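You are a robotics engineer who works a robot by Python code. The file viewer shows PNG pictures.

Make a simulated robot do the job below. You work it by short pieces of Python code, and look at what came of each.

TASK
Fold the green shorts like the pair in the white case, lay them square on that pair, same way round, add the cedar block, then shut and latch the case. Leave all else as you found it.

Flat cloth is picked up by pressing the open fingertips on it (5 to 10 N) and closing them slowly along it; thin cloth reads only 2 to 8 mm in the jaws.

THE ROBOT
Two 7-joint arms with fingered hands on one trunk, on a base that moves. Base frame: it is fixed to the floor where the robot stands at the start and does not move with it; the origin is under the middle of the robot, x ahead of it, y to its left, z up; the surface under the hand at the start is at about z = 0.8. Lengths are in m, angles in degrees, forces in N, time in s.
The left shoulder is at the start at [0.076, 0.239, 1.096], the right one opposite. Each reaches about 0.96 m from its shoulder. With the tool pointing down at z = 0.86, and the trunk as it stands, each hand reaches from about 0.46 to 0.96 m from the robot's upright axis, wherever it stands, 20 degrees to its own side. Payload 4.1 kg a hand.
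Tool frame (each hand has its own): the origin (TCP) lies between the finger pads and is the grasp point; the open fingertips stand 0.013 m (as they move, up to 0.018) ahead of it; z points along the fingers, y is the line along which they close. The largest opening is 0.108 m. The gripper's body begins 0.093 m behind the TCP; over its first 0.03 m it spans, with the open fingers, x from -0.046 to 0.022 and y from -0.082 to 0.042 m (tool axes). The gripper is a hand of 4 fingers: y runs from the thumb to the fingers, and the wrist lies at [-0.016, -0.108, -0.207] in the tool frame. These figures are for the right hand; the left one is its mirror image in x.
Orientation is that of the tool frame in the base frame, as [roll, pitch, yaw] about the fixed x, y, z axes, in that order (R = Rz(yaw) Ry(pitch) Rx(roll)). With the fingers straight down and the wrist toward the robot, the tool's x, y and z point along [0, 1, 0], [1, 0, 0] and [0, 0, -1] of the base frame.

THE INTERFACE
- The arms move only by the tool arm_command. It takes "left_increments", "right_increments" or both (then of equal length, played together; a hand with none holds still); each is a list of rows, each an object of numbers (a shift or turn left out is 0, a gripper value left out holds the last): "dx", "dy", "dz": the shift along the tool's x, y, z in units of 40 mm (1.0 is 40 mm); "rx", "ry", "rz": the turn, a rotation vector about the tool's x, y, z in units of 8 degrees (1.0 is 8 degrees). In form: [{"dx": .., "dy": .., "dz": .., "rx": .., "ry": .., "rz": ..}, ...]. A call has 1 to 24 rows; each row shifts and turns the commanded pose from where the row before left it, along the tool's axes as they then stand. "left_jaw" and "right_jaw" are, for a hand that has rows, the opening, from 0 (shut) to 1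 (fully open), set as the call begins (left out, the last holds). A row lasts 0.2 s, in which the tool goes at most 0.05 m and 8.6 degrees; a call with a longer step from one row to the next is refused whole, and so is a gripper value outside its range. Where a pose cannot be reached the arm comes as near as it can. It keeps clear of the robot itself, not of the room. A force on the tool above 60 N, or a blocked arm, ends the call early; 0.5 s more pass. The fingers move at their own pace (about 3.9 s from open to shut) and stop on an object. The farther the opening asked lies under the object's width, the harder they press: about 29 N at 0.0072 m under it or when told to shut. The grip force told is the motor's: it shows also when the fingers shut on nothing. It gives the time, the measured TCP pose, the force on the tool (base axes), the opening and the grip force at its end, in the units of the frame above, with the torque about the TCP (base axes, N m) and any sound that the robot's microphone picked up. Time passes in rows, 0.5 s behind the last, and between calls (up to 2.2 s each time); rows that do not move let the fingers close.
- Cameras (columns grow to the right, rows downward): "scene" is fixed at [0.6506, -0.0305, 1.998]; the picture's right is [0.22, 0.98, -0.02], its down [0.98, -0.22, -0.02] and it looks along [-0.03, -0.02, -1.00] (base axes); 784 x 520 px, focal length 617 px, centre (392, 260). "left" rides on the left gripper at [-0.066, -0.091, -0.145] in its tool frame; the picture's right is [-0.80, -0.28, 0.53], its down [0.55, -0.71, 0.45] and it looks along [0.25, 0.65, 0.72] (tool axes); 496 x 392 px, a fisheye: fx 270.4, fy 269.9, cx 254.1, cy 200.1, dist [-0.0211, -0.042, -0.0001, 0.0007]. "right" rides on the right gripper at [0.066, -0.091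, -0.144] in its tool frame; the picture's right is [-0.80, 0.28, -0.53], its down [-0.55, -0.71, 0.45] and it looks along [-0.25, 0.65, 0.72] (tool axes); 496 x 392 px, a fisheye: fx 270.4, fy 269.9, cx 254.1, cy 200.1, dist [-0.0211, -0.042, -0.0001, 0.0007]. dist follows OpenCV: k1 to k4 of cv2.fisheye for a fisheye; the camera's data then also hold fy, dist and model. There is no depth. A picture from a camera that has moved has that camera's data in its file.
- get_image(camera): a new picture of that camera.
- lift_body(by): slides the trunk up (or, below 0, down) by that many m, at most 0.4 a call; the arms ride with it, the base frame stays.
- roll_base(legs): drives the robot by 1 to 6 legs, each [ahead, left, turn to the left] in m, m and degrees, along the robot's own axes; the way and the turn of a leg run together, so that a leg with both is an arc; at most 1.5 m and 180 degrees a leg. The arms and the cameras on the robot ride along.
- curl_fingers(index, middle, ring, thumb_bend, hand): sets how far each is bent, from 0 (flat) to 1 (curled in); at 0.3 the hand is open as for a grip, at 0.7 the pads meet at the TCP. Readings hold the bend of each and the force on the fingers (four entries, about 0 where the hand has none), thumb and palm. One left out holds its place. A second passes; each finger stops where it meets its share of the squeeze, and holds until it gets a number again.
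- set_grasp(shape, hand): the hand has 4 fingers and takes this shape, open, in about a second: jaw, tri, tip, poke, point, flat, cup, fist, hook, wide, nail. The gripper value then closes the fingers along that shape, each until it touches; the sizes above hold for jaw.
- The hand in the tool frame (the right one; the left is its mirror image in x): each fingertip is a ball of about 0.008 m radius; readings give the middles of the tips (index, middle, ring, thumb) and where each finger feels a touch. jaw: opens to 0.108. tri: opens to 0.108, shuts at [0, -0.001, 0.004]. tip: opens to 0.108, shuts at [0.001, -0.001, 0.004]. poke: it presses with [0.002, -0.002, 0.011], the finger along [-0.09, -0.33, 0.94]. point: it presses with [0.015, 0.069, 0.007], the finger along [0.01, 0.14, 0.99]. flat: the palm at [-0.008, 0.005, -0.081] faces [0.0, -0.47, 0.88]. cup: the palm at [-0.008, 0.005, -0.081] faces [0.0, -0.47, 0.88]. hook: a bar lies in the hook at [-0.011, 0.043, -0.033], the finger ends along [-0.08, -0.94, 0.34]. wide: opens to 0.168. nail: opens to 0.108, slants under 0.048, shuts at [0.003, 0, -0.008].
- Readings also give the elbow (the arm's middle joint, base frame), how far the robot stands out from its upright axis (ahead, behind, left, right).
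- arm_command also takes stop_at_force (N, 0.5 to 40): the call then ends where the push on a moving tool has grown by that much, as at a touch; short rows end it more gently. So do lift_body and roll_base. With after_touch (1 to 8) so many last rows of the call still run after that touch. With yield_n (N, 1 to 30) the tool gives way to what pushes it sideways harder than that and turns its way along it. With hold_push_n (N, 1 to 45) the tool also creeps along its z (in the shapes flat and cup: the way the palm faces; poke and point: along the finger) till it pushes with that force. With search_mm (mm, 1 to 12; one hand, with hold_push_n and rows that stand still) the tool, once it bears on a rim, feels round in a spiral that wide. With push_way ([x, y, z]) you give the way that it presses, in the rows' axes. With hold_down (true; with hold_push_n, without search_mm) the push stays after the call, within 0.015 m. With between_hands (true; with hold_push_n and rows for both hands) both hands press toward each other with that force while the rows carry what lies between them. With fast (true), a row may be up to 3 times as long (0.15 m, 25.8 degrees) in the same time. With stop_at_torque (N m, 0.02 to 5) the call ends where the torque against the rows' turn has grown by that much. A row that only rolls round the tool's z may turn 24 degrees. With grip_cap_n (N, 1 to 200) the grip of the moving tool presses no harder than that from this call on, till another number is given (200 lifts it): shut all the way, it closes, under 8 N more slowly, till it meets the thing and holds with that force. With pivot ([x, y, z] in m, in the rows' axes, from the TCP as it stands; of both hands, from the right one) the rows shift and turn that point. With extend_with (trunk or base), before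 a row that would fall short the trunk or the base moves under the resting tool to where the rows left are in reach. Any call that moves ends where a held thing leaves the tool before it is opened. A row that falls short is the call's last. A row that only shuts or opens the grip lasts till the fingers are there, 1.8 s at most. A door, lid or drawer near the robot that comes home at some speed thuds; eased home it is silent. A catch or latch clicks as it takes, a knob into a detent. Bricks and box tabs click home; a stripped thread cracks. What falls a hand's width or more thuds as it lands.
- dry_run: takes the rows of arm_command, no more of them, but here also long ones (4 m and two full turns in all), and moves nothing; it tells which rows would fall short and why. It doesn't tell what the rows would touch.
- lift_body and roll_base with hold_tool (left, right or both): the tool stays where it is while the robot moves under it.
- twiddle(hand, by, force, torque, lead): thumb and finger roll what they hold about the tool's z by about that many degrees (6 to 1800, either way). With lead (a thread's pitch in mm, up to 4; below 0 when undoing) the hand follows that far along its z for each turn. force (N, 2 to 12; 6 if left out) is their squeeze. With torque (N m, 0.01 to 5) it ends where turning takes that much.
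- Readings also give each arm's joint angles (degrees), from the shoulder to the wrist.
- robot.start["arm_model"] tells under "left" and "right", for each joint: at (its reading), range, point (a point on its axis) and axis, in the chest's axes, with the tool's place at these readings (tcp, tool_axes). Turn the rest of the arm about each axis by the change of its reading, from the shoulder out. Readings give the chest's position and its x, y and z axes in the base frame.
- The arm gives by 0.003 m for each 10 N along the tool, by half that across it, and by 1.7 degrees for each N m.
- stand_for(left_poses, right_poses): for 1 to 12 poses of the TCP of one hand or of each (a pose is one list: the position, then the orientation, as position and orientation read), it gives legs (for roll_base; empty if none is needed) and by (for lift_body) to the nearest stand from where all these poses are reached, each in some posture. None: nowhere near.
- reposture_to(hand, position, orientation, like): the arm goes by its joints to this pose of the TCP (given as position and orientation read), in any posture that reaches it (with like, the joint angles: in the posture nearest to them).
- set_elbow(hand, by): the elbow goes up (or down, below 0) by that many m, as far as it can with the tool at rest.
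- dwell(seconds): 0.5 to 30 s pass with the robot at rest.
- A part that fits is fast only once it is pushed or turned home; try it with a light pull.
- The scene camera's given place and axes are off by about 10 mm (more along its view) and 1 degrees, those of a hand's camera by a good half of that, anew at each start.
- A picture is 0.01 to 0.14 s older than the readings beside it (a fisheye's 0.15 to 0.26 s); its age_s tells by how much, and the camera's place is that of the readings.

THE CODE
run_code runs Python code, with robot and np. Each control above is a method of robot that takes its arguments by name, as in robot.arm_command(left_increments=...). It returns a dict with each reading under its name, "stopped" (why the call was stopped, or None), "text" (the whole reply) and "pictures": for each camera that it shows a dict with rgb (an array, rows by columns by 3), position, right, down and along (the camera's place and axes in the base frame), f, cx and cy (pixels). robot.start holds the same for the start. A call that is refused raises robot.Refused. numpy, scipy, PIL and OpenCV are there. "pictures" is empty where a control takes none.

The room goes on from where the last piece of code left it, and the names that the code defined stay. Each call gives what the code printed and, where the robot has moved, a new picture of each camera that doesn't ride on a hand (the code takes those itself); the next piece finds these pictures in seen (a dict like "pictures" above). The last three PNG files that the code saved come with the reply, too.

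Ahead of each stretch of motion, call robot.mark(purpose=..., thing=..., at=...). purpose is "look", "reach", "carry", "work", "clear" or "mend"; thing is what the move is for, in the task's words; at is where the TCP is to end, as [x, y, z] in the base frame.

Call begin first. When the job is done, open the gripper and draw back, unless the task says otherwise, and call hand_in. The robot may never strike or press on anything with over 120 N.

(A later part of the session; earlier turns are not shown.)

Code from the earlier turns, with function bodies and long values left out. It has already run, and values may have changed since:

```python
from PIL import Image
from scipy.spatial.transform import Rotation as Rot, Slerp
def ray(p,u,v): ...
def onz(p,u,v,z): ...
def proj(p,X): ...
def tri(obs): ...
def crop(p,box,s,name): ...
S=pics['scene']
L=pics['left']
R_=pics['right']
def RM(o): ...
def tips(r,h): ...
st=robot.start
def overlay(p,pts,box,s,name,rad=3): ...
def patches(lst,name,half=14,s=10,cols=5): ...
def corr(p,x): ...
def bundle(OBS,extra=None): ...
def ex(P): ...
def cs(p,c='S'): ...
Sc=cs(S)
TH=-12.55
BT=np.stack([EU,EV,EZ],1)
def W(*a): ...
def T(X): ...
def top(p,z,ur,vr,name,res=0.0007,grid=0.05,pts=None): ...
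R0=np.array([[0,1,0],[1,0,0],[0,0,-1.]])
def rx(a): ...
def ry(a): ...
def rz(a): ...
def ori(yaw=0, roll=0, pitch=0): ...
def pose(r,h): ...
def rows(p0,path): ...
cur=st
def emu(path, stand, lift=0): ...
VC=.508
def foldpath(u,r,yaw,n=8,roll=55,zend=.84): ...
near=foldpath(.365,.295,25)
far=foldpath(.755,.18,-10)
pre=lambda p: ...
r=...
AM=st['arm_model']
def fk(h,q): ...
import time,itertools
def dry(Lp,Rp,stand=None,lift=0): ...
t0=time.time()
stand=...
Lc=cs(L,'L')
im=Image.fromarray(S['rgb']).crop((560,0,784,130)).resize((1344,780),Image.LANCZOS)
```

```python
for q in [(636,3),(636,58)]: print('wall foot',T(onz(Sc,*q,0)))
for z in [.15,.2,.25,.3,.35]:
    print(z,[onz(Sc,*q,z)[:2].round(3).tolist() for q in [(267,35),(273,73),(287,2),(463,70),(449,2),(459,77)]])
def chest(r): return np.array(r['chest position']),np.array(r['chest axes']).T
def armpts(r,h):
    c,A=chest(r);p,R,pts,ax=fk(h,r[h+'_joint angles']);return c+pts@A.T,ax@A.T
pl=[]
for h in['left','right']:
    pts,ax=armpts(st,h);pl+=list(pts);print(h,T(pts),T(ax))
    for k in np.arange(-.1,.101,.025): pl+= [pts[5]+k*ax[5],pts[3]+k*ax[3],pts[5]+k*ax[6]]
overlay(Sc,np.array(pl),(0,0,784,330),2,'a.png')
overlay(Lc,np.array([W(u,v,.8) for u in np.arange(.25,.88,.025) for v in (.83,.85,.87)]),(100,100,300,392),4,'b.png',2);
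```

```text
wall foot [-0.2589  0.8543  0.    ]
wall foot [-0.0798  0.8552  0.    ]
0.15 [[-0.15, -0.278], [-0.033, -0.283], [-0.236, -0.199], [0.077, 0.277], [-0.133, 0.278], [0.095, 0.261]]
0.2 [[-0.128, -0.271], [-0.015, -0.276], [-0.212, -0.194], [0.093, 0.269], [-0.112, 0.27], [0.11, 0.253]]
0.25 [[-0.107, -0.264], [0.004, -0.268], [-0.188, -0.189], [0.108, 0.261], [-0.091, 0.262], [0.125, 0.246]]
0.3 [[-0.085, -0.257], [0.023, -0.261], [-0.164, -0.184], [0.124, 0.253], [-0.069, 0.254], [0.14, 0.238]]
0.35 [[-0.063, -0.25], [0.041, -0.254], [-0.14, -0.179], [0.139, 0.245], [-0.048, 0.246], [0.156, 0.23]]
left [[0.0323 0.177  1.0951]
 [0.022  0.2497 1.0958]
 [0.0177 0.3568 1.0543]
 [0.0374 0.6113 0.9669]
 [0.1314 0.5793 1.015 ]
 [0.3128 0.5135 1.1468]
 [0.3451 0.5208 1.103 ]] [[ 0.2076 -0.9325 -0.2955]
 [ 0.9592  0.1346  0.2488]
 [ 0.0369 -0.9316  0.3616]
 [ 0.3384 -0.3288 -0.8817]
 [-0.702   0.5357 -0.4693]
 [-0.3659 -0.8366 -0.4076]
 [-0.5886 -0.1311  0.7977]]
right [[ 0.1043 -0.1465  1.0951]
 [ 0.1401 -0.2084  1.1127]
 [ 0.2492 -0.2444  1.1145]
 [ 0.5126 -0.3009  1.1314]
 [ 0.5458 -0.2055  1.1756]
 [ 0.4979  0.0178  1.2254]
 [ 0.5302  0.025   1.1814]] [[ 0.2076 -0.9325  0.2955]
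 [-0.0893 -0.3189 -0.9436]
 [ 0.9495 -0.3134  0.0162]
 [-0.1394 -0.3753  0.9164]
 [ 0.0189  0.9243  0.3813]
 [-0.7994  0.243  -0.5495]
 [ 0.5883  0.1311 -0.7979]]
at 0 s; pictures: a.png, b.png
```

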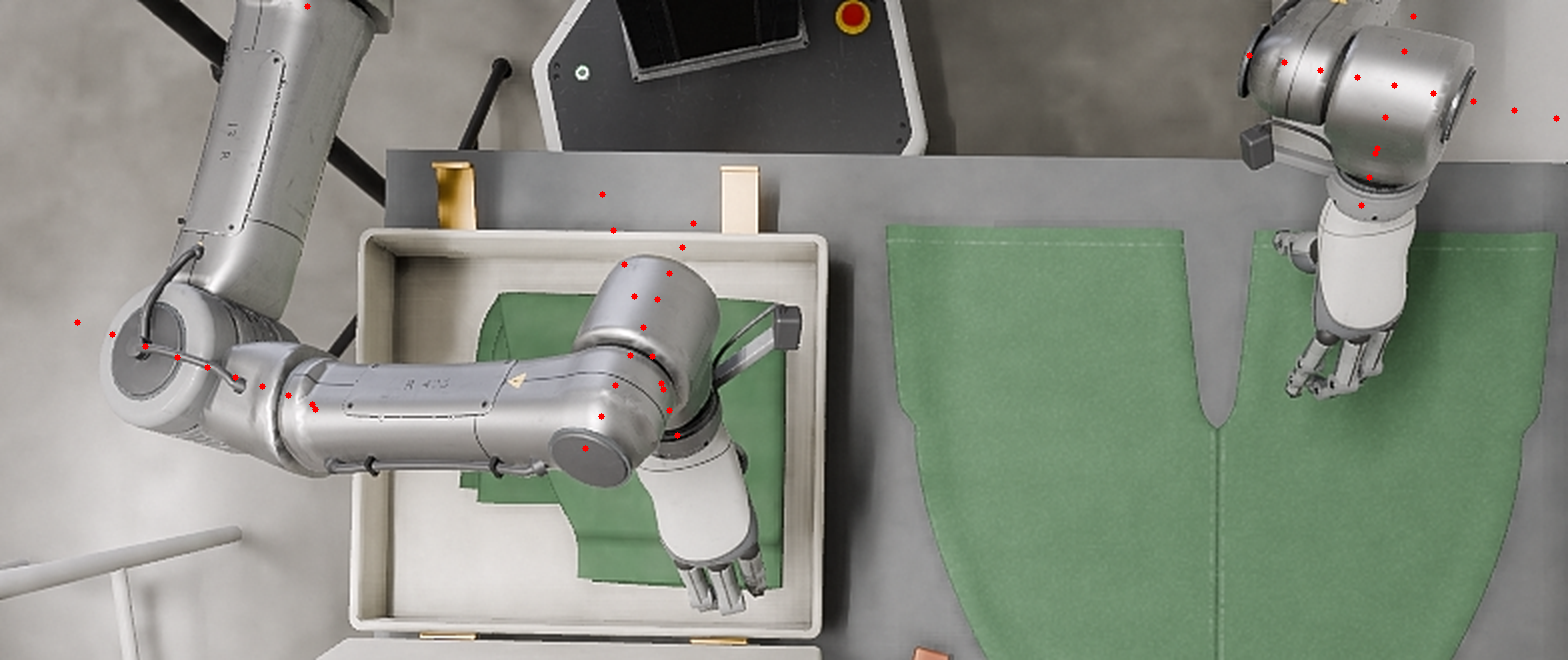

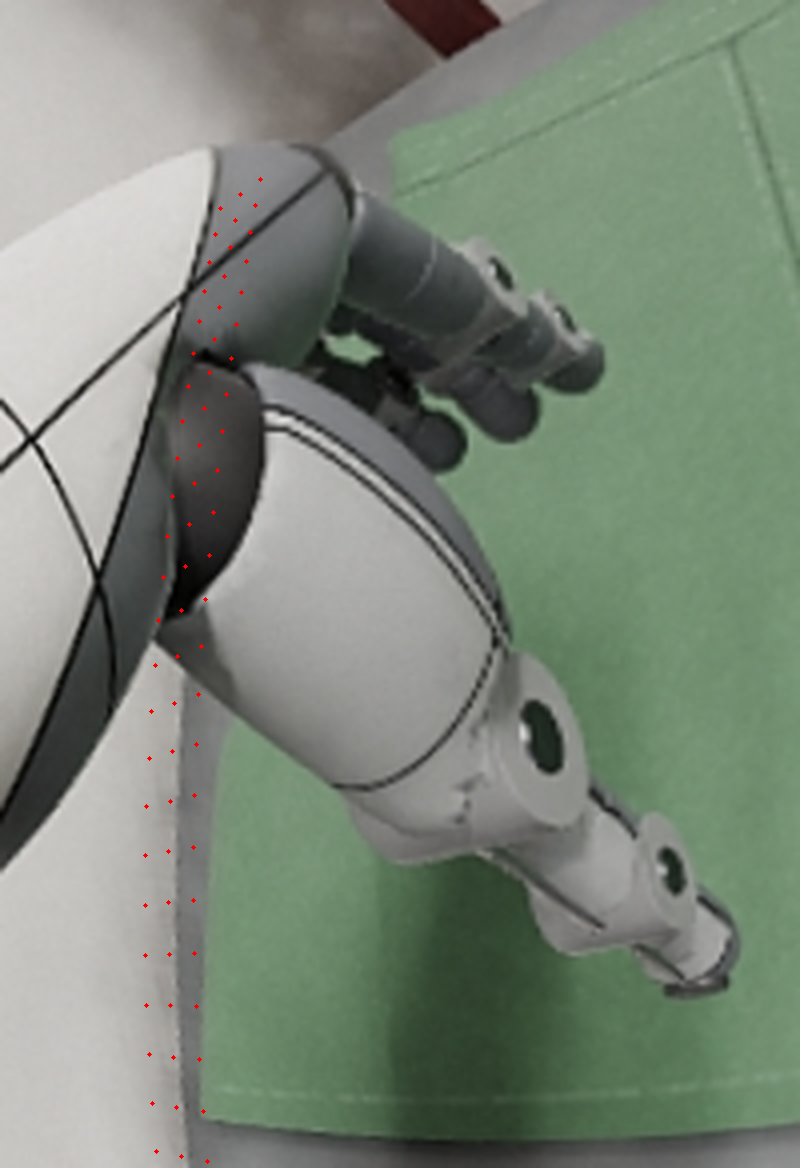

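```python
def rodr(a,t):
    K=np.array([[0,-a[2],a[1]],[a[2],0,-a[0]],[-a[1],a[0],0]]);return np.eye(3)+np.sin(t)*K+(1-np.cos(t))*K@K
_M={h:(np.array(AM[h]['point']),np.array(AM[h]['axis'])/np.linalg.norm(AM[h]['axis'],axis=1)[:,None],np.array(AM[h]['at']),np.array(AM[h]['tcp']),Rot.from_matrix(np.array(AM[h]['tool_axes']).T).as_matrix(),np.array(AM[h]['range'])) for h in AM}
def fk(h,q):
    PP,AA,at,tcp,TA,_=_M[h];R=np.eye(3);t=np.zeros(3);pts=[];axs=[]
    for i in range(7):
        pts.append(R@PP[i]+t);axs.append(R@AA[i]);Ri=rodr(AA[i],np.radians(q[i]-at[i]));t=R@(PP[i]-Ri@PP[i])+t;R=R@Ri
    return R@tcp+t,R@TA,np.array(pts),np.array(axs)
def frame(stand,lift=0):
    A=rz(TH+stand[2]);return W(stand[0],stand[1],0)+A@np.array([.0064,0,1.0948+lift]),A
def ik(h,p,R,fr,q0,pull=None,it=60):
    c,A=fr;p=A.T@(p-c);R=A.T@R;q=np.array(q0,float);rg=_M[h][5]
    for k in range(it):
        x,Q,pts,ax=fk(h,q);e=np.r_[p-x,.3*Rot.from_matrix(R@Q.T).as_rotvec()]
        J=np.vstack([np.cross(ax,x-pts).T,.3*ax.T]);Ji=J.T@np.linalg.inv(J@J.T+1e-4*np.eye(6));dq=Ji@e
        if pull is not None and k<it-15: dq+=(np.eye(7)-Ji@J)@np.radians(pull(q))*.3
        elif np.linalg.norm(e)<2e-4: break
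        dq*=min(1,.3/max(1e-9,abs(dq).max()));q=np.clip(q+np.degrees(dq),rg[:,0],rg[:,1])
    return q,np.linalg.norm(e)
def spheres(h,q,fr):
    c,A=fr;x,Q,pts,ax=fk(h,q);sg=1 if h=='right' else -1;o=[]
    for s in np.linspace(0,1,5): o.append((pts[1]+(pts[3]-pts[1])*s,.058))
    o.append((pts[3]+ax[3]*.045*sg,.055));o.append((pts[3]-ax[3]*.02*sg,.055))
    w6=pts[5]-sg*ax[5]*.06
    for s in np.linspace(0,1,5): o.append((pts[4]+(w6-pts[4])*s,.045))
    o+=[(pts[5],.056),(pts[6],.04),(x+Q@np.array([.066*sg,-.091,-.144]),.022),(x+Q@np.array([-.013*sg,-.03,-.11]),.042),(x+Q@np.array([-.013*sg,.01,-.07]),.038)]
    return T(c+np.array([a for a,_ in o])@A.T),np.array([r for _,r in o])
def boxd(X,lo,hi): return np.linalg.norm(np.maximum(np.maximum(np.array(lo)-X,X-np.array(hi)),0),axis=1)
def clear(h,q,fr):
    X,r=spheres(h,q,fr)
    return dict(wall=round(float((.855-X[:,1]-r).min()),3),table=round(float((boxd(X,(.25,-.3,.7),(.87,.85,.8))-r).min()),3),case=round(float((np.minimum(boxd(X,(.35,-.287,.8),(.72,.136,.888)),boxd(X,(.28,.03,.8),(.36,.07,.87)))-r).min()),3),lid=round(float((boxd(X,(.715,-.287,.88),(.8,.136,1.27))-r).min()),3))
def family(h,p,R,fr,q0):
    q,e=ik(h,p,R,fr,q0);out=[(q,e)]
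    for sg in(1,-1):
        qq=q.copy();prev=None
        for k in range(14):
            x,Q,pts,ax=fk(h,qq);J=np.vstack([np.cross(ax,x-pts).T,ax.T]);n=np.linalg.svd(J)[2][-1]
            n=n*(sg if prev is None else np.sign(n@prev));prev=n
            qq,e=ik(h,p,R,fr,qq+n*14)
            if e>1e-3: break
            out.append((qq,e)) if sg>0 else out.insert(0,(qq,e))
    return out
qL0=st['left_joint angles'];qR0=st['right_joint angles']
for A_ in [(-.02,.36,28),(-.02,.32,35)]:
    fr=frame(A_);print(A_)
    for h,p,R,q0 in [('left',W(.363,.795,.813),ori(15,8),qL0),('right',W(.755,.685,.813),ori(15,0),qR0)]:
        for q,e in family(h,p,R,fr,q0): print(h,q.round(),round(e,4),spheres(h,q,fr)[0][4].round(2),clear(h,q,fr))
```

```text
'table': 0.045, 'case': 0.235, 'lid': 0.282}
right [ 105.   17. -147.   46.  -52.   32. -125.] 0.0002 [0.49 0.41 1.19] {'wall': 0.108, 'table': 0.045, 'case': 0.235, 'lid': 0.282}
right [ 105.   17. -147.   46.  -52.   32. -125.] 0.0002 [0.49 0.41 1.19] {'wall': 0.108, 'table': 0.045, 'case': 0.235, 'lid': 0.282}
(-0.02, 0.32, 35)
left [  29.  -23.    9.  120.  -18. -103.  -31.] 0.0002 [0.14 0.53 0.79] {'wall': 0.017, 'table': 0.026, 'case': 0.37, 'lid': 0.628}
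left [  29.  -23.    9.  120.  -18. -103.  -31.] 0.0002 [0.14 0.53 0.79] {'wall': 0.017, 'table': 0.026, 'case': 0.37, 'lid': 0.628}
left [  29.  -23.    9.  120.  -18. -103.  -31.] 0.0002 [0.14 0.53 0.79] {'wall': 0.017, 'table': 0.026, 'case': 0.37, 'lid': 0.628}
left [  29.  -23.    9.  120.  -18. -103.  -31.] 0.0002 [0.14 0.53 0.79] {'wall': 0.017, 'table': 0.026, 'case': 0.37, 'lid': 0.628}
left [  29.  -23.    9.  120.  -18. -103.  -31.] 0.0002 [0.14 0.53 0.79] {'wall': 0.017, 'table': 0.026, 'case': 0.37, 'lid': 0.628}
left [  28.  -22.    8.  120.  -17. -104.  -30.] 0.0 [0.14 0.53 0.79] {'wall': 0.017, 'table': 0.025, 'case': 0.374, 'lid': 0.631}
left [  26.  -16.    2.  121.  -12. -105.  -22.] 0.0 [0.12 0.57 0.77] {'wall': 0.017, 'table': 0.029, 'case': 0.414, 'lid': 0.662}
left [  25.   -8.   -4.  122.   -6. -106.  -14.] 0.0 [0.09 0.6  0.76] {'wall': 0.017, 'table': 0.041, 'case': 0.459, 'lid': 0.667}
left [  24.   -1.  -10.  123.   -0. -106.   -5.] 0.0 [0.07 0.64 0.76] {'wall': 0.017, 'table': 0.046, 'case': 0.507, 'lid': 0.669}
left [  24.    7.  -15.  124.    5. -105.    4.] 0.0 [0.05 0.68 0.76] {'wall': 0.017, 'table': 0.046, 'case': 0.531, 'lid': 0.672}
left [  25.   14.  -20.  125.   11. -104.   12.] 0.0 [0.02 0.73 0.77] {'wall': 0.017, 'table': 0.046, 'case': 0.534, 'lid': 0.674}
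left [  26.   22.  -25.  126.   16. -101.   21.] 0.0 [0.   0.77 0.79] {'wall': -0.007, 'table': 0.046, 'case': 0.535, 'lid': 0.674}
left [ 28.  30. -31. 127.  20. -98.  29.] 0.0 [-0.01  0.81  0.81] {'wall': -0.043, 'table': 0.046, 'case': 0.536, 'lid': 0.674}
left [ 31.  37. -37. 128.  24. -94.  37.] 0.0 [-0.03  0.85  0.85] {'wall': -0.075, 'table': 0.046, 'case': 0.536, 'lid': 0.674}
left [ 35.  44. -43. 129.  27. -89.  45.] 0.0 [-0.03  0.88  0.88] {'wall': -0.102, 'table': 0.046, 'case': 0.536, 'lid': 0.674}
left [ 40.  50. -51. 130.  29. -84.  52.] 0.0 [-0.04  0.9   0.92] {'wall': -0.122, 'table': 0.046, 'case': 0.536, 'lid': 0.674}
left [ 46.  55. -59. 130.  30. -79.  58.] 0.0 [-0.04  0.92  0.97] {'wall': -0.135, 'table': 0.046, 'case': 0.536, 'lid': 0.674}
left [ 52.  59. -68. 130.  31. -75.  64.] 0.0 [-0.04  0.93  1.01] {'wall': -0.142, 'table': 0.046, 'case': 0.536, 'lid': 0.674}
left [ 59.  62. -77. 131.  31. -70.  70.] 0.0 [-0.03  0.94  1.04] {'wall': -0.145, 'table': 0.046, 'case': 0.536, 'lid': 0.674}
left [ 67.  64. -86. 131.  30. -66.  76.] 0.0 [-0.02  0.94  1.08] {'wall': -0.146, 'table': 0.046, 'case': 0.536, 'lid': 0.674}
left [ 74.  65. -96. 130.  29. -62.  81.] 0.0 [-0.01  0.94  1.11] {'wall': -0.146, 'table': 0.046, 'case': 0.536, 'lid': 0.674}
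left [  82.   65. -105.  130.   27.  -58.   87.] 0.0 [-0.    0.94  1.15] {'wall': -0.143, 'table': 0.046, 'case': 0.536, 'lid': 0.674}
left [  89.   64. -114.  130.   25.  -54.   93.] 0.0 [0.01 0.93 1.18] {'wall': -0.138, 'table': 0.046, 'case': 0.536, 'lid': 0.674}
left [  96.   62. -123.  129.   22.  -50.  100.] 0.0 [0.03 0.92 1.21] {'wall': -0.13, 'table': 0.046, 'case': 0.536, 'lid': 0.674}
left [ 102.   59. -132.  128.   19.  -47.  107.] 0.0 [0.04 0.91 1.23] {'wall': -0.118, 'table': 0.046, 'case': 0.536, 'lid': 0.674}
left [ 108.   56. -139.  127.   15.  -43.  115.] 0.0 [0.06 0.89 1.26] {'wall': -0.104, 'table': 0.046, 'case': 0.536, 'lid': 0.674}
left [ 112.   52. -146.  126.   10.  -40.  124.] 0.0 [0.08 0.87 1.28] {'wall': -0.086, 'table': 0.046, 'case': 0.536, 'lid': 0.674}
left [ 113.   52. -147.  126.    9.  -40.  125.] 0.0002 [0.08 0.87 1.28] {'wall': -0.084, 'table': 0.046, 'case': 0.536, 'lid': 0.674}
left [ 113.   52. -147.  126.    9.  -40.  125.] 0.0002 [0.08 0.87 1.28] {'wall': -0.084, 'table': 0.047, 'case': 0.536, 'lid': 0.674}
right [ 104.   22. -147.   47.  -55.   34. -121.] 0.0001 [0.5  0.4  1.19] {'wall': 0.108, 'table': 0.045, 'case': 0.225, 'lid': 0.27}
right [ 104.   22. -147.   47.  -55.   34. -121.] 0.0001 [0.5  0.4  1.19] {'wall': 0.108, 'table': 0.045, 'case': 0.225, 'lid': 0.27}
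right [ 104.   22. -147.   47.  -55.   34. -121.] 0.0001 [0.5  0.4  1.19] {'wall': 0.108, 'table': 0.045, 'case': 0.225, 'lid': 0.27}
right [ 104.   22. -147.   47.  -55.   34. -121.] 0.0001 [0.5  0.4  1.19] {'wall': 0.108, 'table': 0.045, 'case': 0.225, 'lid': 0.27}
right [ 104.   22. -147.   47.  -55.   34. -121.] 0.0002 [0.5  0.4  1.19] {'wall': 0.108, 'table': 0.045, 'case': 0.225, 'lid': 0.27}
right [ 102.   24. -140.   46.  -63.   37. -119.] 0.0 [0.5  0.39 1.18] {'wall': 0.108, 'table': 0.045, 'case': 0.222, 'lid': 0.26}
right [ 100.   26. -131.   45.  -73.   40. -117.] 0.0 [0.51 0.38 1.17] {'wall': 0.108, 'table': 0.045, 'case': 0.217, 'lid': 0.248}
right [  97.   28. -122.   45.  -82.   44. -116.] 0.0 [0.52 0.37 1.16] {'wall': 0.108, 'table': 0.045, 'case': 0.213, 'lid': 0.236}
right [  94.   29. -113.   45.  -91.   48. -116.] 0.0 [0.53 0.36 1.15] {'wall': 0.108, 'table': 0.045, 'case': 0.207, 'lid': 0.227}
right [  91.   31. -103.   45.  -99.   52. -116.] 0.0 [0.53 0.35 1.14] {'wall': 0.108, 'table': 0.045, 'case': 0.202, 'lid': 0.219}
right [  88.   31.  -93.   45. -107.   56. -117.] 0.0 [0.54 0.35 1.12] {'wall': 0.108, 'table': 0.045, 'case': 0.196, 'lid': 0.213}
right [  84.   31.  -83.   46. -115.   60. -119.] 0.0 [0.54 0.34 1.1 ] {'wall': 0.108, 'table': 0.045, 'case': 0.19, 'lid': 0.209}
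right [  80.   31.  -73.   47. -123.   64. -121.] 0.0 [0.54 0.33 1.08] {'wall': 0.108, 'table': 0.045, 'case': 0.183, 'lid': 0.204}
right [  77.   30.  -63.   48. -131.   67. -123.] 0.0 [0.54 0.33 1.06] {'wall': 0.108, 'table': 0.045, 'case': 0.173, 'lid': 0.198}
right [  73.   29.  -53.   49. -139.   71. -126.] 0.0 [0.54 0.33 1.04] {'wall': 0.108, 'table': 0.045, 'case': 0.163, 'lid': 0.191}
right [  70.   27.  -43.   50. -147.   74. -129.] 0.0 [0.53 0.33 1.02] {'wall': 0.108, 'table': 0.045, 'case': 0.153, 'lid': 0.188}
right [  67.   24.  -34.   51. -155.   77. -133.] 0.0 [0.53 0.33 1.  ] {'wall': 0.108, 'table': 0.045, 'case': 0.145, 'lid': 0.19}
right [  64.   21.  -24.   53. -163.   79. -138.] 0.0 [0.51 0.34 0.98] {'wall': 0.108, 'table': 0.045, 'case': 0.138, 'lid': 0.196}
right [  64.   20.  -23.   53. -164.   79. -138.] 0.0002 [0.51 0.34 0.97] {'wall': 0.108, 'table': 0.045, 'case': 0.137, 'lid': 0.197}
right [  64.   20.  -23.   53. -164.   79. -138.] 0.0002 [0.51 0.34 0.97] {'wall': 0.108, 'table': 0.045, 'case': 0.137, 'lid': 0.197}
right [  64.   20.  -23.   53. -164.   79. -138.] 0.0002 [0.51 0.34 0.97] {'wall': 0.108, 'table': 0.045, 'case': 0.137, 'lid': 0.197}
right [  64.   20.  -23.   53. -164.   79. -138.] 0.0002 [0.51 0.34 0.97] {'wall': 0.108, 'table': 0.045, 'case': 0.137, 'lid': 0.197}
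right [  64.   20.  -23.   53. -164.   79. -138.] 0.0002 [0.51 0.34 0.97] {'wall': 0.108, 'table': 0.045, 'case': 0.137, 'lid': 0.197}
right [  64.   20.  -23.   53. -164.   79. -138.] 0.0002 [0.51 0.34 0.97] {'wall': 0.108, 'table': 0.045, 'case': 0.137, 'lid': 0.197}
right [  64.   20.  -23.   53. -164.   79. -138.] 0.0002 [0.51 0.34 0.97] {'wall': 0.108, 'table': 0.045, 'case': 0.137, 'lid': 0.197}
right [  64.   20.  -23.   53. -164.   79. -138.] 0.0002 [0.51 0.34 0.97] {'wall': 0.108, 'table': 0.045, 'case': 0.137, 'lid': 0.197}
right [  64.   20.  -23.   53. -164.   79. -138.] 0.0002 [0.51 0.34 0.97] {'wall': 0.108, 'table': 0.045, 'case': 0.137, 'lid': 0.197}
right [  64.   20.  -23.   53. -164.   79. -138.] 0.0002 [0.51 0.34 0.97] {'wall': 0.108, 'table': 0.045, 'case': 0.137, 'lid': 0.197}
right [  64.   20.  -23.   53. -164.   79. -138.] 0.0002 [0.51 0.34 0.97] {'wall': 0.108, 'table': 0.045, 'case': 0.137, 'lid': 0.197}
at 0 s; pictures: none, as the robot has not moved
```

```python
pL=(W(.363,.795,.813),ori(15,8));pR=(W(.755,.685,.813),ori(20,0))
for u0,v0,ps in itertools.product([0,-.03],[.22,.26,.3],[30,40]):
    fr=frame((u0,v0,ps))
    qr,er=ik('right',*pR,fr,[91,31,-103,45,-99,52,-116])
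    fam=[(q,clear('left',q,fr),spheres('left',q,fr)) for q,e in family('left',*pL,fr,[25,14,-20,125,11,-104,12])]
    s=[]
    for q,c,(X,r) in fam[::2]:
        if 0<q[1]<50 and q[0]<70: s.append((int(q[1]),int(q[5]),round(float(.855-(X[:9,1]+r[:9]).max()),2),c['table']))
    print((u0,v0,ps),'R elbow',qr[3].round(),round(er,3),s)
```

```text
(0, 0.22, 30) R elbow 2.0 0.097 [(9, -104, 0.15, 0.046), (24, -99, 0.09, 0.046), (40, -89, 0.03, 0.046)]
(0, 0.22, 40) R elbow 27.0 0.0 [(3, -101, 0.16, 0.046), (18, -96, 0.1, 0.046), (33, -87, 0.03, 0.046), (47, -77, -0.01, 0.046)]
(0, 0.26, 30) R elbow 17.0 0.0 [(6, -106, 0.14, 0.046), (21, -102, 0.07, 0.046), (37, -93, -0.0, 0.046)]
(0, 0.26, 40) R elbow 43.0 0.0 [(0, -103, 0.15, 0.046), (16, -99, 0.07, 0.046), (31, -91, 0.01, 0.046), (45, -81, -0.05, 0.046)]
(0, 0.3, 30) R elbow 36.0 0.0 [(3, -108, 0.12, 0.045), (18, -104, 0.04, 0.046), (35, -97, -0.03, 0.046)]
(0, 0.3, 40) R elbow 54.0 0.0 [(13, -101, 0.05, 0.046), (28, -95, -0.02, 0.046), (42, -86, -0.08, 0.046)]
(-0.03, 0.22, 30) R elbow 2.0 0.276 [(8, -102, 0.15, 0.046), (23, -97, 0.09, 0.046), (38, -89, 0.02, 0.046)]
(-0.03, 0.22, 40) R elbow 8.0 0.0 [(2, -98, 0.16, 0.046), (17, -94, 0.1, 0.046), (31, -86, 0.03, 0.046), (45, -76, -0.01, 0.046)]
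(-0.03, 0.26, 30) R elbow 2.0 0.032 [(5, -104, 0.14, 0.046), (20, -100, 0.06, 0.046), (36, -92, -0.01, 0.046)]
(-0.03, 0.26, 40) R elbow 33.0 0.0 [(14, -97, 0.07, 0.046), (29, -90, 0.0, 0.046), (43, -80, -0.05, 0.046)]
(-0.03, 0.3, 30) R elbow 24.0 0.0 [(2, -106, 0.12, 0.046), (17, -103, 0.04, 0.046), (33, -96, -0.03, 0.046), (48, -87, -0.09, 0.046)]
(-0.03, 0.3, 40) R elbow 46.0 0.0 [(12, -100, 0.05, 0.046), (27, -93, -0.02, 0.046), (40, -84, -0.08, 0.046)]
at 0 s; pictures: none, as the robot has not moved
```

```python
A_=(-.01,.24,40);frA=frame(A_)
preL=(W(.375,.73,.92),ori(15,8))
qpre,e=ik('left',*preL,frA,[25,10,-15,120,8,-100,8],pull=lambda q:np.array([0,12-q[1],0,0,0,0,0]));print(qpre.round(),e,clear('left',qpre,frA))
def track(h,path,fr,q,show=True):
    out=[]
    rg=_M[h][5]
    def pull(q): return np.maximum(0,rg[:,0]+15-q)-np.maximum(0,q-rg[:,1]+15)
    for p,R in path:
        q,e=ik(h,p,R,fr,q,pull=pull,it=35);out.append(q)
        if show: print(h[0],T(p).round(3),q.round(),round(e,3),spheres(h,q,fr)[0][4].round(2),clear(h,q,fr))
    return out
def mutual(ql,qr,fr):
    a,ra=spheres('left',ql,fr);b,rb=spheres('right',qr,fr);return (np.linalg.norm(a[:,None]-b[None],axis=2)-ra[:,None]-rb[None]).min().round(3)
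def fold(u,r,o0,o1,o2,ss,z0=.813,z1=.835,r1=None):
    sl=Slerp([0,.5,1],Rot.from_matrix([o0,o1,o2]));out=[]
    for s in ss:
        a=np.pi*s;rr=r if r1 is None else r+(r1-r)*s
        out.append((W(u,VC+rr*np.cos(a),z0+(z1-z0)*s+r*(.5*np.sin(a)+.43*(1-abs(np.cos(a))))),sl(s).as_matrix()))
    return out
fL=lambda ss:fold(.363,.287,ori(15,8),ori(5,20,10),ori(-15,35,0),ss)
fR=lambda ss:fold(.755,.177,ori(20,0),ori(20,20,20),ori(0,40,10),ss)
s1=np.linspace(0,.5,5);s2=np.linspace(.5,1,5)
ql=track('left',fL(s1),frA,qpre);qr=track('right',fR(s1),frA,[91,31,-103,45,-99,52,-116]);print([mutual(a,b,frA) for a,b in zip(ql,qr)])
B_=(-.09,.22,5);frB=frame(B_)
ql2=track('left',fL(s2),frB,ql[-1]);qr2=track('right',fR(s2),frB,qr[-1]);print([mutual(a,b,frB) for a,b in zip(ql2,qr2)])
print(dry(pre(fL(s1)),pre(fR(s1)),A_));print(dry(fL(s2),fR(s2),B_))
```

```text
[  41.   14.  -18.  124.   20. -115.   16.] 0.0026412233292106044 {'wall': 0.073, 'table': 0.101, 'case': 0.494, 'lid': 0.615}
l [0.363 0.795 0.813] [ 29.  19. -18. 116.  20. -96.   8.] 0.0 [0.   0.69 0.8 ] {'wall': 0.017, 'table': 0.046, 'case': 0.533, 'lid': 0.674}
l [0.363 0.773 0.88 ] [  35.   22.  -19.  123.   23. -103.   12.] 0.0 [0.02 0.72 0.82] {'wall': 0.043, 'table': 0.114, 'case': 0.521, 'lid': 0.66}
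l [0.363 0.711 0.956] [  46.   30.  -29.  133.   31. -109.   28.] 0.0 [0.04 0.77 0.89] {'wall': 0.002, 'table': 0.162, 'case': 0.48, 'lid': 0.618}
l [0.363 0.618 1.03 ] [  70.   41.  -48.  142.   47. -107.   57.] 0.0 [0.07 0.82 1.05] {'wall': -0.034, 'table': 0.236, 'case': 0.428, 'lid': 0.553}
l [0.363 0.508 1.091] [  98.   39.  -61.  144.   61. -103.   78.] 0.003 [0.13 0.78 1.22] {'wall': 0.02, 'table': 0.324, 'case': 0.382, 'lid': 0.467}
r [0.755 0.685 0.813] [  89.   26. -100.   32.  -96.   51. -126.] 0.0 [0.53 0.34 1.11] {'wall': 0.117, 'table': 0.045, 'case': 0.18, 'lid': 0.216}
r [0.755 0.672 0.855] [  95.   35. -105.   51. -104.   47. -108.] 0.0 [0.55 0.3  1.17] {'wall': 0.145, 'table': 0.087, 'case': 0.191, 'lid': 0.17}
r [0.755 0.633 0.903] [ 101.   45. -109.   69. -115.   46.  -89.] 0.0 [0.56 0.25 1.22] {'wall': 0.197, 'table': 0.133, 'case': 0.205, 'lid': 0.126}
r [0.755 0.576 0.95 ] [ 107.   56. -112.   87. -129.   47.  -72.] 0.0 [0.56 0.18 1.26] {'wall': 0.267, 'table': 0.176, 'case': 0.208, 'lid': 0.093}
r [0.755 0.508 0.989] [ 109.   68. -112.  102. -143.   50.  -61.] 0.0 [0.56 0.1  1.28] {'wall': 0.346, 'table': 0.21, 'case': 0.209, 'lid': 0.087}
[np.float64(0.239), np.float64(0.225), np.float64(0.21), np.float64(0.194), np.float64(0.173)]
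l [0.363 0.508 1.091] [  85.   80.  -53.  144.   69. -107.   81.] 0.091 [0.15 0.79 1.21] {'wall': 0.009, 'table': 0.349, 'case': 0.418, 'lid': 0.464}
l [0.363 0.398 1.036] [ 106.   59.  -81.  144.   70. -106.  100.] 0.077 [0.26 0.68 1.28] {'wall': 0.12, 'table': 0.29, 'case': 0.285, 'lid': 0.36}
l [0.363 0.305 0.967] [ 112.   37.  -93.  144.   71. -101.  110.] 0.007 [0.32 0.54 1.29] {'wall': 0.25, 'table': 0.199, 'case': 0.171, 'lid': 0.334}
l [0.363 0.243 0.897] [ 108.   23.  -97.  135.   69. -100.  109.] 0.0 [0.35 0.46 1.24] {'wall': 0.33, 'table': 0.125, 'case': 0.071, 'lid': 0.314}
l [0.363 0.221 0.835] [ 104.   16. -102.  127.   66.  -97.  104.] 0.0 [0.36 0.42 1.19] {'wall': 0.34, 'table': 0.06, 'case': 0.016, 'lid': 0.305}
r [0.755 0.508 0.989] [ 101.    7.  -98.   28.  -93.   23. -125.] 0.0 [0.38 0.14 1.16] {'wall': 0.346, 'table': 0.21, 'case': 0.197, 'lid': 0.164}
r [0.755 0.44  0.955] [ 102.   17. -105.   44. -102.   20. -102.] 0.0 [0.39 0.08 1.18] {'wall': 0.414, 'table': 0.174, 'case': 0.207, 'lid': 0.118}
r [0.755 0.383 0.914] [ 100.   24. -108.   52. -111.   17.  -87.] 0.0 [0.4  0.03 1.18] {'wall': 0.473, 'table': 0.13, 'case': 0.139, 'lid': 0.083}
r [0.755 0.344 0.872] [  96.   27. -108.   55. -115.   15.  -79.] 0.0 [0.41 0.   1.16] {'wall': 0.515, 'table': 0.084, 'case': 0.083, 'lid': 0.05}
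r [0.755 0.331 0.835] [  92.   27. -108.   53. -112.   13.  -78.] 0.0 [ 0.41 -0.01  1.13] {'wall': 0.532, 'table': 0.043, 'case': 0.045, 'lid': 0.033}
[np.float64(0.165), np.float64(0.116), np.float64(0.105), np.float64(0.065), np.float64(0.063)]
{'every': ''}
{'left ': 'row 1, 2, 3, 4, 5 (row 1: joint 4, 6 at its end (1 is at the shoulder); short by 0.151 m and 16.0 degrees; another posture of the arm reaches the last pose; with extend_with the robot looks for a place from which the rows are in reach)'}
at 0 s; pictures: scene
```

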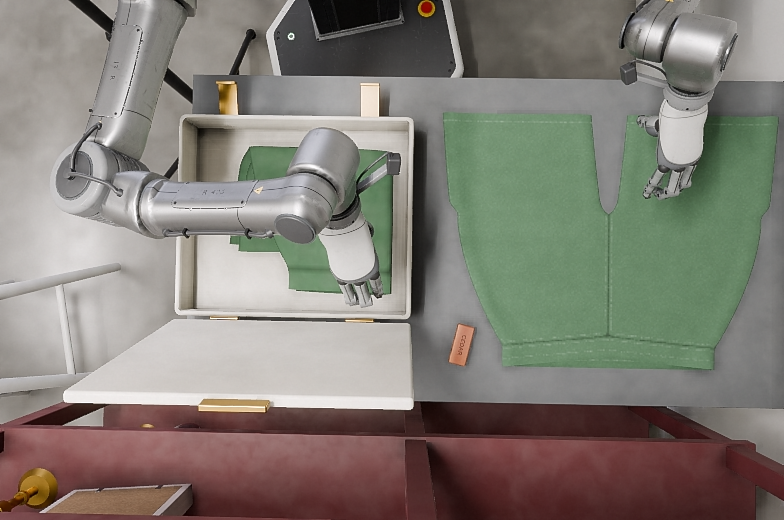

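```python
import datetime
def stepik(h,path,fr,q):
    out=[];es=[]
    for p,R in path:
        q,e=ik(h,p,R,fr,q,it=12);out.append(q);es.append(e)
    return out,es
def bodyd(X,r,fr):
    c,A=fr;Y=(X@BT.T-c)@A
    return (boxd(Y,(-.2,-.13,-.5),(.11,.13,.12))-r)[3:].min()
def evalp(x,show=False):
    A=tuple(x[0:3]);B=tuple(x[3:6]);lift=x[6];fa,fb=frame(A,lift),frame(B,lift)
    fl=lambda ss:fold(.363,.287,ori(x[7],8),ori(*x[8:11]),ori(*x[11:14]),ss)
    fr_=lambda ss:fold(.755,.177,ori(x[14],0),ori(*x[15:18]),ori(*x[18:21]),ss)
    q0,_=ik('left',*fl([0])[0],fa,[25,x[21],-15,100,8,-90,8],pull=lambda q:np.array([0,x[21]-q[1],0,0,0,0,0]),it=28)
    q1,_=ik('right',*fr_([0])[0],fa,[91,31,-103,45,-99,52,-116],it=20)
    ss1=np.linspace(0,.5,4);ss2=np.linspace(.5,1,4)
    la,e1=stepik('left',fl(ss1),fa,q0);ra,e2=stepik('right',fr_(ss1),fa,q1)
    lb,e3=stepik('left',fl(ss2),fb,la[-1]);rb,e4=stepik('right',fr_(ss2),fb,ra[-1])
    cost=300*sum(e1+e2+e3+e4);h=lambda m,w:np.maximum(0,1-m/w)**2
    for ql,qr,f in [(a,b,fa) for a,b in zip(la,ra)]+[(a,b,fb) for a,b in zip(lb,rb)]:
        sp={}
        for hh,q in(('left',ql),('right',qr)):
            rg=_M[hh][5];m=np.minimum(q-rg[:,0],rg[:,1]-q);cost+=h(m,np.array([15,12,15,20,15,18,15])).sum()*2
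            X,r=spheres(hh,q,f);sp[hh]=(X,r)
            cost+=3*h((.855-X[:10,1]-r[:10]).min(),.09)+h(bodyd(X,r,f),.07)*2
            cost+=2*h((np.minimum(np.minimum(boxd(X,(.35,-.287,.8),(.72,.136,.888)),boxd(X,(.28,.03,.8),(.36,.07,.87))),boxd(X,(.715,-.287,.88),(.8,.136,1.27)))-r).min(),.04)
        a,ra_=sp['left'];b,rb_=sp['right'];mu=(np.linalg.norm(a[:,None]-b[None],axis=2)-ra_[:,None]-rb_[None]).min();cost+=2*h(mu,.08)
        if show: print(ql.round(),qr.round(),mu.round(2),(.855-sp['left'][0][:10,1]-sp['left'][1][:10]).min().round(2),bodyd(*sp['left'],f).round(2),clear('left',ql,f)['case'],clear('right',qr,f)['lid'])
    cost+=((x[12]-40)/30)**2+((x[19]-45)/30)**2+((x[7]-15)/20)**2+((x[14]-5)/30)**2+((x[11]+15)/40)**2+(x[18]/40)**2+(x[13]/30)**2+(x[20]/30)**2+(x[8]**2+(x[9]-25)**2+x[10]**2+x[15]**2+(x[16]-25)**2+x[17]**2)/60**2+(max(0,x[0])/.01)**2+(lift/.4)**2
    return float(cost)
x=np.array([0,.26,50,-.12,.2,10,.18, 15, 5,20,10, -15,30,0, 20, 20,20,20, 0,40,10, 15.])
sig=np.array([.02,.02,5,.02,.03,6,.04]+[7]*15)
rng=np.random.default_rng(0);best=evalp(x);t0=time.time();n=0
while time.time()-t0<50:
    y=x+sig*rng.normal(size=22)*(rng.random(22)<.25)*rng.choice([.5,1,1.5]);c=evalp(y);n+=1
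    if c<best: best,x=c,y
print(n,best,x.round(2));evalp(x,True)
```

```text
2056 0.9720849724662773 [ -0.01   0.2   62.88  -0.15   0.22  31.44   0.18  14.32  -3.78   5.65
  10.97 -14.81  24.06   4.77   5.55  -4.02  23.85  14.64  -2.31  42.08
   4.66  25.69]
[ 44.  10. -53.  74.  27. -54.  10.] [  71.   41. -108.   31. -100.   46.  -98.] 0.24 0.13 0.15 0.535 0.259
[ 45.  14. -50.  91.  32. -64.   9.] [  80.   51. -116.   56. -113.   47.  -70.] 0.22 0.11 0.17 0.528 0.211
[ 47.  13. -50. 111.  32. -78.  17.] [  89.   65. -122.   81. -129.   52.  -46.] 0.19 0.11 0.17 0.481 0.156
[ 51.   4. -54. 125.  30. -92.  27.] [  95.   80. -124.  103. -144.   60.  -30.] 0.16 0.13 0.15 0.429 0.11
[ 47.  19. -41. 124.  24. -96.  34.] [  88.   31. -110.   39. -113.   34.  -78.] 0.16 0.1 0.19 0.429 0.202
[ 47.   6. -61. 116.   9. -98.  41.] [  85.   43. -114.   53. -125.   24.  -61.] 0.15 0.19 0.14 0.263 0.133
[ 46.  -5. -76.  99.   2. -94.  45.] [  76.   49. -110.   54. -140.   13.  -49.] 0.12 0.27 0.1 0.115 0.078
[ 45. -11. -85.  83.   1. -86.  47.] [  67.   47. -104.   45. -147.    1.  -45.] 0.13 0.32 0.08 0.031 0.039
at 0 s; pictures: none, as the robot has not moved
```

```python
x2=x.copy()
def tie(y): y=y.copy();y[3:6]=y[0:3];return y
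res=[]
for x0 in ([-.03,.27,45],[-.02,.34,28]):
    y0=x2.copy();y0[:3]=x0;y0[6]=.2;y0[11]=-35;y0[12]=10;y0=tie(y0);best=evalp(y0);t0=time.time()
    while time.time()-t0<45:
        y=tie(y0+sig*rng.normal(size=22)*(rng.random(22)<.25)*rng.choice([.5,1,1.5]));c=evalp(y)
        if c<best: best,y0=c,y
    print(best,y0.round(2));evalp(y0,True);res.append(y0)
```

```text
2.3395403729043616 [ -0.07   0.21  57.51  -0.07   0.21  57.51   0.11  16.45  -8.05  10.25
  10.91 -44.64  17.92  14.57  12.24   4.62  37.06  -0.72  -7.98  31.23
   1.05  25.24]
[ 48.  11. -48.  78.  26. -63.  16.] [  74.   36. -101.   18.  -92.   45. -125.] 0.24 0.1 0.17 0.531 0.285
[ 51.  15. -46.  93.  32. -72.  13.] [  80.   54. -106.   48.  -99.   39. -101.] 0.24 0.08 0.18 0.524 0.191
[ 55.  12. -45. 109.  35. -85.  18.] [  86.   72. -108.   71. -111.   32.  -82.] 0.24 0.08 0.19 0.478 0.115
[ 63.   3. -47. 120.  37. -97.  27.] [  87.   90. -108.   88. -123.   25.  -67.] 0.2 0.11 0.18 0.425 0.063
[ 63.   3. -47. 120.  37. -97.  27.] [  87.   90. -108.   88. -123.   25.  -67.] 0.2 0.11 0.18 0.425 0.063
[ 59.  -7. -63. 119.  29. -93.  28.] [  81.   97. -108.   94. -131.   24.  -59.] 0.09 0.18 0.1 0.263 0.048
[ 54. -13. -79. 111.  25. -81.  25.] [  73.   98. -108.   96. -142.   23.  -47.] 0.07 0.23 0.06 0.12 0.038
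[ 53. -14. -88. 102.  28. -68.  16.] [  67.   95. -107.   94. -148.   25.  -37.] 0.12 0.24 0.07 0.042 0.039
2.9366980662561017 [ -0.07   0.24  53.63  -0.07   0.24  53.63   0.15  17.32  -9.58   4.93
  12.92 -50.1   16.66  18.58  14.9   -2.47  12.97  -4.28  -6.6   30.55
  -1.33  19.39]
[ 39.  10. -44.  82.  16. -65.  17.] [  71.   33. -101.   19.  -93.   41. -127.] 0.24 0.1 0.14 0.53 0.287
[ 41.  13. -41.  97.  25. -74.  12.] [  78.   46. -105.   40.  -97.   44. -110.] 0.24 0.08 0.16 0.529 0.224
[ 44.  10. -42. 114.  29. -87.  16.] [  85.   61. -108.   61. -100.   46.  -97.] 0.23 0.08 0.16 0.488 0.15
[ 51.  -1. -46. 124.  29. -98.  24.] [  90.   77. -109.   77. -102.   47.  -91.] 0.2 0.12 0.14 0.43 0.108
[ 51.  -1. -46. 124.  29. -98.  24.] [  90.   77. -109.   77. -102.   47.  -91.] 0.2 0.12 0.14 0.43 0.108
[ 46.  -8. -65. 121.  22. -90.  22.] [  84.   88. -112.   87. -111.   35.  -81.] 0.11 0.18 0.1 0.268 0.059
[ 42. -12. -80. 110.  20. -76.  17.] [  74.   91. -112.   89. -126.   23.  -65.] 0.11 0.22 0.06 0.124 0.037
[ 42. -12. -88.  99.  26. -62.   7.] [  59.   90. -101.   89. -150.   20.  -40.] 0.16 0.23 0.06 0.047 0.033
at 0 s; pictures: none, as the robot has not moved
```

```python
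A_=(-.04,.21,58);LIFT=.14
S0=(*T(np.array([*st['robot x, y, heading'][:2],0]))[:2],st['robot x, y, heading'][2]-TH);print(S0)
ql,qr=np.array(qL0),np.array(qR0);pl,pr=pose(st,'left'),pose(st,'right')
for s in [0,.01,.15,.3,.45,.6,.8,1]:
    stn=np.array(S0)+(np.array(A_)-S0)*s;f=frame(stn,LIFT if s else 0)
    ql,e=ik('left',*pl,f,ql)
    e2=0
    if s<=.6: qr,e2=ik('right',*pr,f,qr)
    print(s,ql.round(),round(e,3),spheres('left',ql,f)[0][4].round(2),clear('left',ql,f)['wall'],'|',qr.round(),round(e2,3),spheres('right',qr,f)[0][-1].round(2),clear('right',qr,f),mutual(ql,qr,f))
frA=frame(A_,LIFT)
preL=(W(.37,.745,.89),ori(15,8))
qpre,e=ik('left',*preL,frA,[45,10,-50,90,30,-65,10],pull=lambda q:np.array([0,10-q[1],0,0,0,0,0]));print(qpre.round(),e)
for s in np.linspace(0,1,6):
    q=ql+(qpre-ql)*s;print(T(frA[0]+frA[1]@fk('left',q)[0]).round(3),spheres('left',q,frA)[0][4].round(2),clear('left',q,frA))
track('right',[(W(.66,.52,.97),ori(25,0)),(W(.75,.66,.9),ori(12,0)),(W(.755,.685,.813),ori(12,0))],frA,qr);
```

```text
(np.float64(-0.0026144411069572485), np.float64(0.0011596110116121512), 12.850000000000001)
0 [ 16.  67.   2. 133.  59. -91.  42.] 0.0 [0.04 0.61 0.97] 0.174 | [  81.   47.  -47.  105. -119.  100. -115.] 0.0 [0.62 0.05 1.09] {'wall': 0.729, 'table': 0.248, 'case': 0.16, 'lid': 0.06} 0.332
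0.01 [  6.  57.  -8. 129.  40. -79.  37.] 0.0 [0.   0.57 1.03] 0.201 | [  68.   46.  -54.  109. -131.   91. -110.] 0.0 [0.62 0.05 1.09] {'wall': 0.729, 'table': 0.248, 'case': 0.16, 'lid': 0.06} 0.332
0.15 [ 18.  51. -21. 128.  36. -83.  40.] 0.0 [0.01 0.59 1.01] 0.18 | [  63.   59.  -51.  116. -128.   89. -109.] 0.0 [0.62 0.05 1.09] {'wall': 0.729, 'table': 0.248, 'case': 0.16, 'lid': 0.06} 0.332
0.3 [ 28.  43. -31. 125.  33. -87.  41.] 0.0 [0.02 0.61 1.  ] 0.165 | [  55.   74.  -47.  122. -125.   85. -107.] 0.0 [0.62 0.05 1.09] {'wall': 0.729, 'table': 0.248, 'case': 0.16, 'lid': 0.06} 0.332
0.45 [ 36.  34. -40. 121.  30. -89.  42.] 0.0 [0.03 0.61 0.99] 0.155 | [  45.   91.  -43.  127. -121.   75. -105.] 0.0 [0.62 0.05 1.09] {'wall': 0.729, 'table': 0.248, 'case': 0.16, 'lid': 0.06} 0.332
0.6 [ 42.  25. -47. 116.  28. -89.  43.] 0.0 [0.03 0.62 0.99] 0.149 | [  34.  112.  -44.  130. -118.   57. -101.] 0.0 [0.62 0.05 1.09] {'wall': 0.729, 'table': 0.248, 'case': 0.16, 'lid': 0.06} 0.332
0.8 [ 48.  13. -55. 109.  26. -88.  43.] 0.0 [0.03 0.62 1.  ] 0.145 | [  34.  112.  -44.  130. -118.   57. -101.] 0 [0.61 0.19 1.09] {'wall': 0.604, 'table': 0.248, 'case': 0.168, 'lid': 0.078} 0.221
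1 [ 53.   1. -61. 101.  25. -86.  44.] 0.0 [0.02 0.62 1.01] 0.145 | [  34.  112.  -44.  130. -118.   57. -101.] 0 [0.59 0.34 1.09] {'wall': 0.481, 'table': 0.248, 'case': 0.243, 'lid': 0.13} 0.121
[ 44.  10. -45.  93.  22. -76.  17.] 2.401711893126252e-07
[0.425 0.523 0.937] [0.02 0.62 1.01] {'wall': 0.145, 'table': 0.169, 'case': 0.338, 'lid': 0.452}
[0.423 0.566 0.93 ] [0.01 0.63 1.  ] {'wall': 0.137, 'table': 0.162, 'case': 0.367, 'lid': 0.48}
[0.416 0.611 0.922] [-0.01  0.64  1.  ] {'wall': 0.13, 'table': 0.154, 'case': 0.399, 'lid': 0.513}
[0.405 0.655 0.912] [-0.02  0.64  0.99] {'wall': 0.124, 'table': 0.145, 'case': 0.431, 'lid': 0.55}
[0.39  0.7   0.901] [-0.04  0.65  0.98] {'wall': 0.109, 'table': 0.135, 'case': 0.465, 'lid': 0.589}
[0.37  0.745 0.89 ] [-0.05  0.65  0.98] {'wall': 0.067, 'table': 0.123, 'case': 0.5, 'lid': 0.63}
r [0.66 0.52 0.97] [  46.   75.  -42.   99. -130.   77. -112.] 0.0 [0.59 0.13 1.2 ] {'wall': 0.292, 'table': 0.202, 'case': 0.239, 'lid': 0.066}
r [0.75 0.66 0.9 ] [  59.   48.  -46.   53. -142.   71. -118.] 0.0 [0.55 0.3  1.15] {'wall': 0.127, 'table': 0.132, 'case': 0.241, 'lid': 0.164}
r [0.755 0.685 0.813] [  59.   37.  -46.   32. -146.   58. -121.] 0.0 [0.51 0.36 1.12] {'wall': 0.102, 'table': 0.045, 'case': 0.254, 'lid': 0.229}
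at 0 s; pictures: none, as the robot has not moved
```

```python
def stand_now(r=None):
    r=r or cur;x,y,h=r['robot x, y, heading'];t=T(np.array([x,y,0]));return (float(t[0]),float(t[1]),h-TH)
def leg(target):
    u,v,ps=stand_now();d=rz(-ps)[:2,:2]@np.array([target[0]-u,target[1]-v]);th=np.radians(target[2]-ps)
    if abs(th)>1e-4:
        V=np.array([[np.sin(th),-(1-np.cos(th))],[1-np.cos(th),np.sin(th)]])/th;d=np.linalg.solve(V,d)
    return [float(d[0]),float(d[1]),float(np.degrees(th))]
def rep(r,hands=('left','right')):
    global cur;cur=r
    print('t',r['t'],'stopped:',r['stopped'],'stand',np.round(stand_now(),3),'chest z',r['chest position'][2])
    for h in hands:
        fr=chest(r)
        print(h,T(r[h+'_position']).round(4),'q',r[h+'_joint angles'],'elbow',T(r[h+'_elbow']).round(2),'F',T(r[h+'_ft_force']).round(1),'gap',r[h+'_finger_gap'],'grip',r[h+'_finger_force'],r[h+'_finger forces'],clear(h,r[h+'_joint angles'],fr))
    known=('left_','right_','t:','trunk travel','robot x','stands out','chest')
    for l in r['text'].split('\n'):
        if not l.startswith(known): print('  >',l)
robot.mark(purpose='reach',thing='green shorts (left hem corner and waist corner)',at=W(.363,.795,.813).tolist())
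rep(robot.lift_body(by=LIFT,hold_tool='both'))
lg=leg((-.022,.10,35));print(lg)
rep(robot.roll_base(legs=[lg],hold_tool='both'))
```

```text
t 2.3 stopped: the arm was blocked (no touch is felt); the commanded pose is now the measured one stand [-0.003  0.001 12.85 ] chest z 1.2029
left [0.4265 0.5234 0.9376] q [5.9, 60.0, -3.8, 131.5, 44.5, -82.4, 38.8] elbow [0.01 0.58 1.01] F [ 2.3  0.7 -3.5] gap 0.1076 grip 0.1 [0.0, 0.0, 0.0, 0.0, 0.0, 0.0] {'wall': 0.194, 'table': 0.172, 'case': 0.338, 'lid': 0.452}
right [0.6042 0.0593 1.0158] q [71.8, 45.6, -52.6, 109.2, -128.1, 93.4, -110.6] elbow [ 0.51 -0.31  1.18] F [ 0.3  0.5 -0.1] gap 0.1079 grip 0.1 [0.0, 0.1, 0.1, 0.0, 0.0, 0.0] {'wall': 0.731, 'table': 0.251, 'case': 0.163, 'lid': 0.063}
  > the right upper arm leant on something, up to 26 N
  > stops so far: 1
  > stopped: the arm was blocked (no touch is felt); the commanded pose is now the measured one
[0.022503755412074618, 0.09882360703224821, 22.15]
t 6.1 stopped: None stand [-0.019  0.102 34.45 ] chest z 1.207
left [0.4256 0.5234 0.938 ] q [40.1, 33.0, -39.7, 122.0, 32.5, -91.9, 43.0] elbow [0.04 0.62 0.98] F [ 0.7  1.  -2.3] gap 0.1076 grip 0.1 [0.0, 0.0, 0.0, 0.0, 0.1, 0.0] {'wall': 0.15, 'table': 0.172, 'case': 0.338, 'lid': 0.452}
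right [0.6031 0.0584 1.0158] q [44.9, 97.4, -40.6, 128.0, -116.0, 73.0, -106.4] elbow [ 0.46 -0.31  1.28] F [-2.2  1.  -0.6] gap 0.1079 grip 0.1 [0.0, 0.0, 0.0, 0.1, 0.1, 0.1] {'wall': 0.733, 'table': 0.25, 'case': 0.162, 'lid': 0.063}
  > the right upper arm leant on something, up to 21 N
  > stops so far: 1
at 6 s; pictures: scene
```

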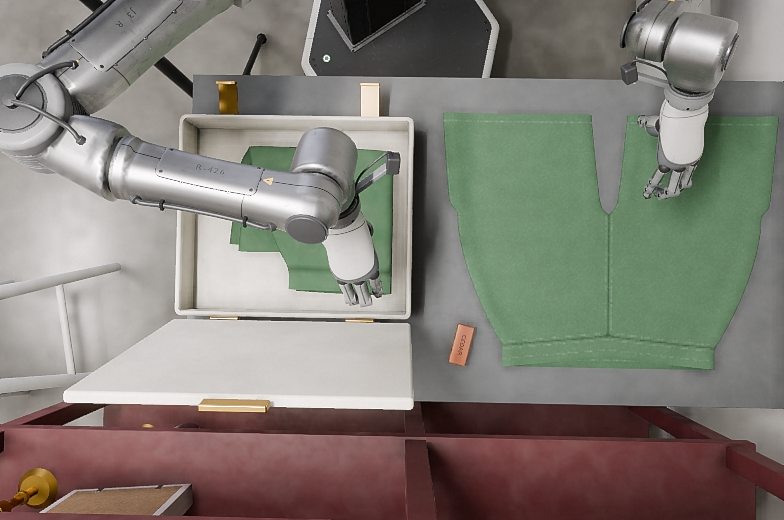

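```python
S1=robot.get_image(camera='scene')['pictures']['scene']
box=(40,0,320,200)
a=Image.fromarray(S['rgb']).crop(box).resize((1120,800),Image.LANCZOS);b=Image.fromarray(S1['rgb']).crop(box).resize((1120,800),Image.LANCZOS)
Image.fromarray(np.vstack([np.array(a),np.array(b)])).save('a.png')
d=np.abs(S['rgb'].astype(int)-S1['rgb']).sum(2).clip(0,255).astype(np.uint8);Image.fromarray(d).resize((1568,1040)).save('b.png')
R1=robot.get_image(camera='right')['pictures']['right'];Image.fromarray(R1['rgb']).resize((992,784),Image.LANCZOS).save('r.png')
print(cur['text'])
```

```text
t: 6.1
left_position: [0.5292, 0.4184, 0.938]
left_orientation: [-179.9, 0.2, 89.9]
left_ft_force: [0.9, 0.8, -2.3]
left_ft_torque: [-0.08, -0.03, -0.23]
left_finger_gap: 0.1076
left_finger_force: 0.1
left_shape: jaw
left_bend: [0.3, 0.3, 0.3, 0.3]
left_finger forces: [0.0, 0.0, 0.0, 0.0, 0.1, 0.0]
left_fingertips: [[-0.0087, 0.0608, 0.0043], [0.0099, 0.0617, 0.0039], [0.0278, 0.0615, 0.0002], [0.007, -0.0605, 0.0027]]
left_joint angles: [40.1, 33.0, -39.7, 122.0, 32.5, -91.9, 43.0]
left_elbow: [0.17, 0.601, 0.979]
right_position: [0.6014, -0.074, 1.0158]
right_orientation: [-179.9, 0.2, 90.2]
right_ft_force: [-1.9, 1.4, -0.6]
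right_ft_torque: [-0.21, -0.27, -0.21]
right_finger_gap: 0.1079
right_finger_force: 0.1
right_shape: jaw
right_bend: [0.3, 0.3, 0.3, 0.3]
right_finger forces: [0.0, 0.0, 0.0, 0.1, 0.1, 0.1]
right_fingertips: [[0.0091, 0.0607, 0.0039], [-0.0103, 0.0614, 0.0032], [-0.0285, 0.0617, -0.0002], [-0.0068, -0.0614, 0.0024]]
right_joint angles: [44.9, 97.4, -40.6, 128.0, -116.0, 73.0, -106.4]
right_elbow: [0.382, -0.399, 1.282]
the right upper arm leant on something, up to 21 N
trunk travel left (down, up): [-0.714, 0.226]
robot x, y, heading: [0.0032, 0.1041, 21.9]
stands out: [0.69, 0.29, 0.48, 0.69]
chest position: [0.0068, 0.102, 1.207]
chest axes: [[0.9263, 0.3769, -0.0034], [-0.3769, 0.9263, 0.0016], [0.0037, -0.0003, 1.0]]
stops so far: 1
at 6 s; pictures: a.png, b.png, r.png
```

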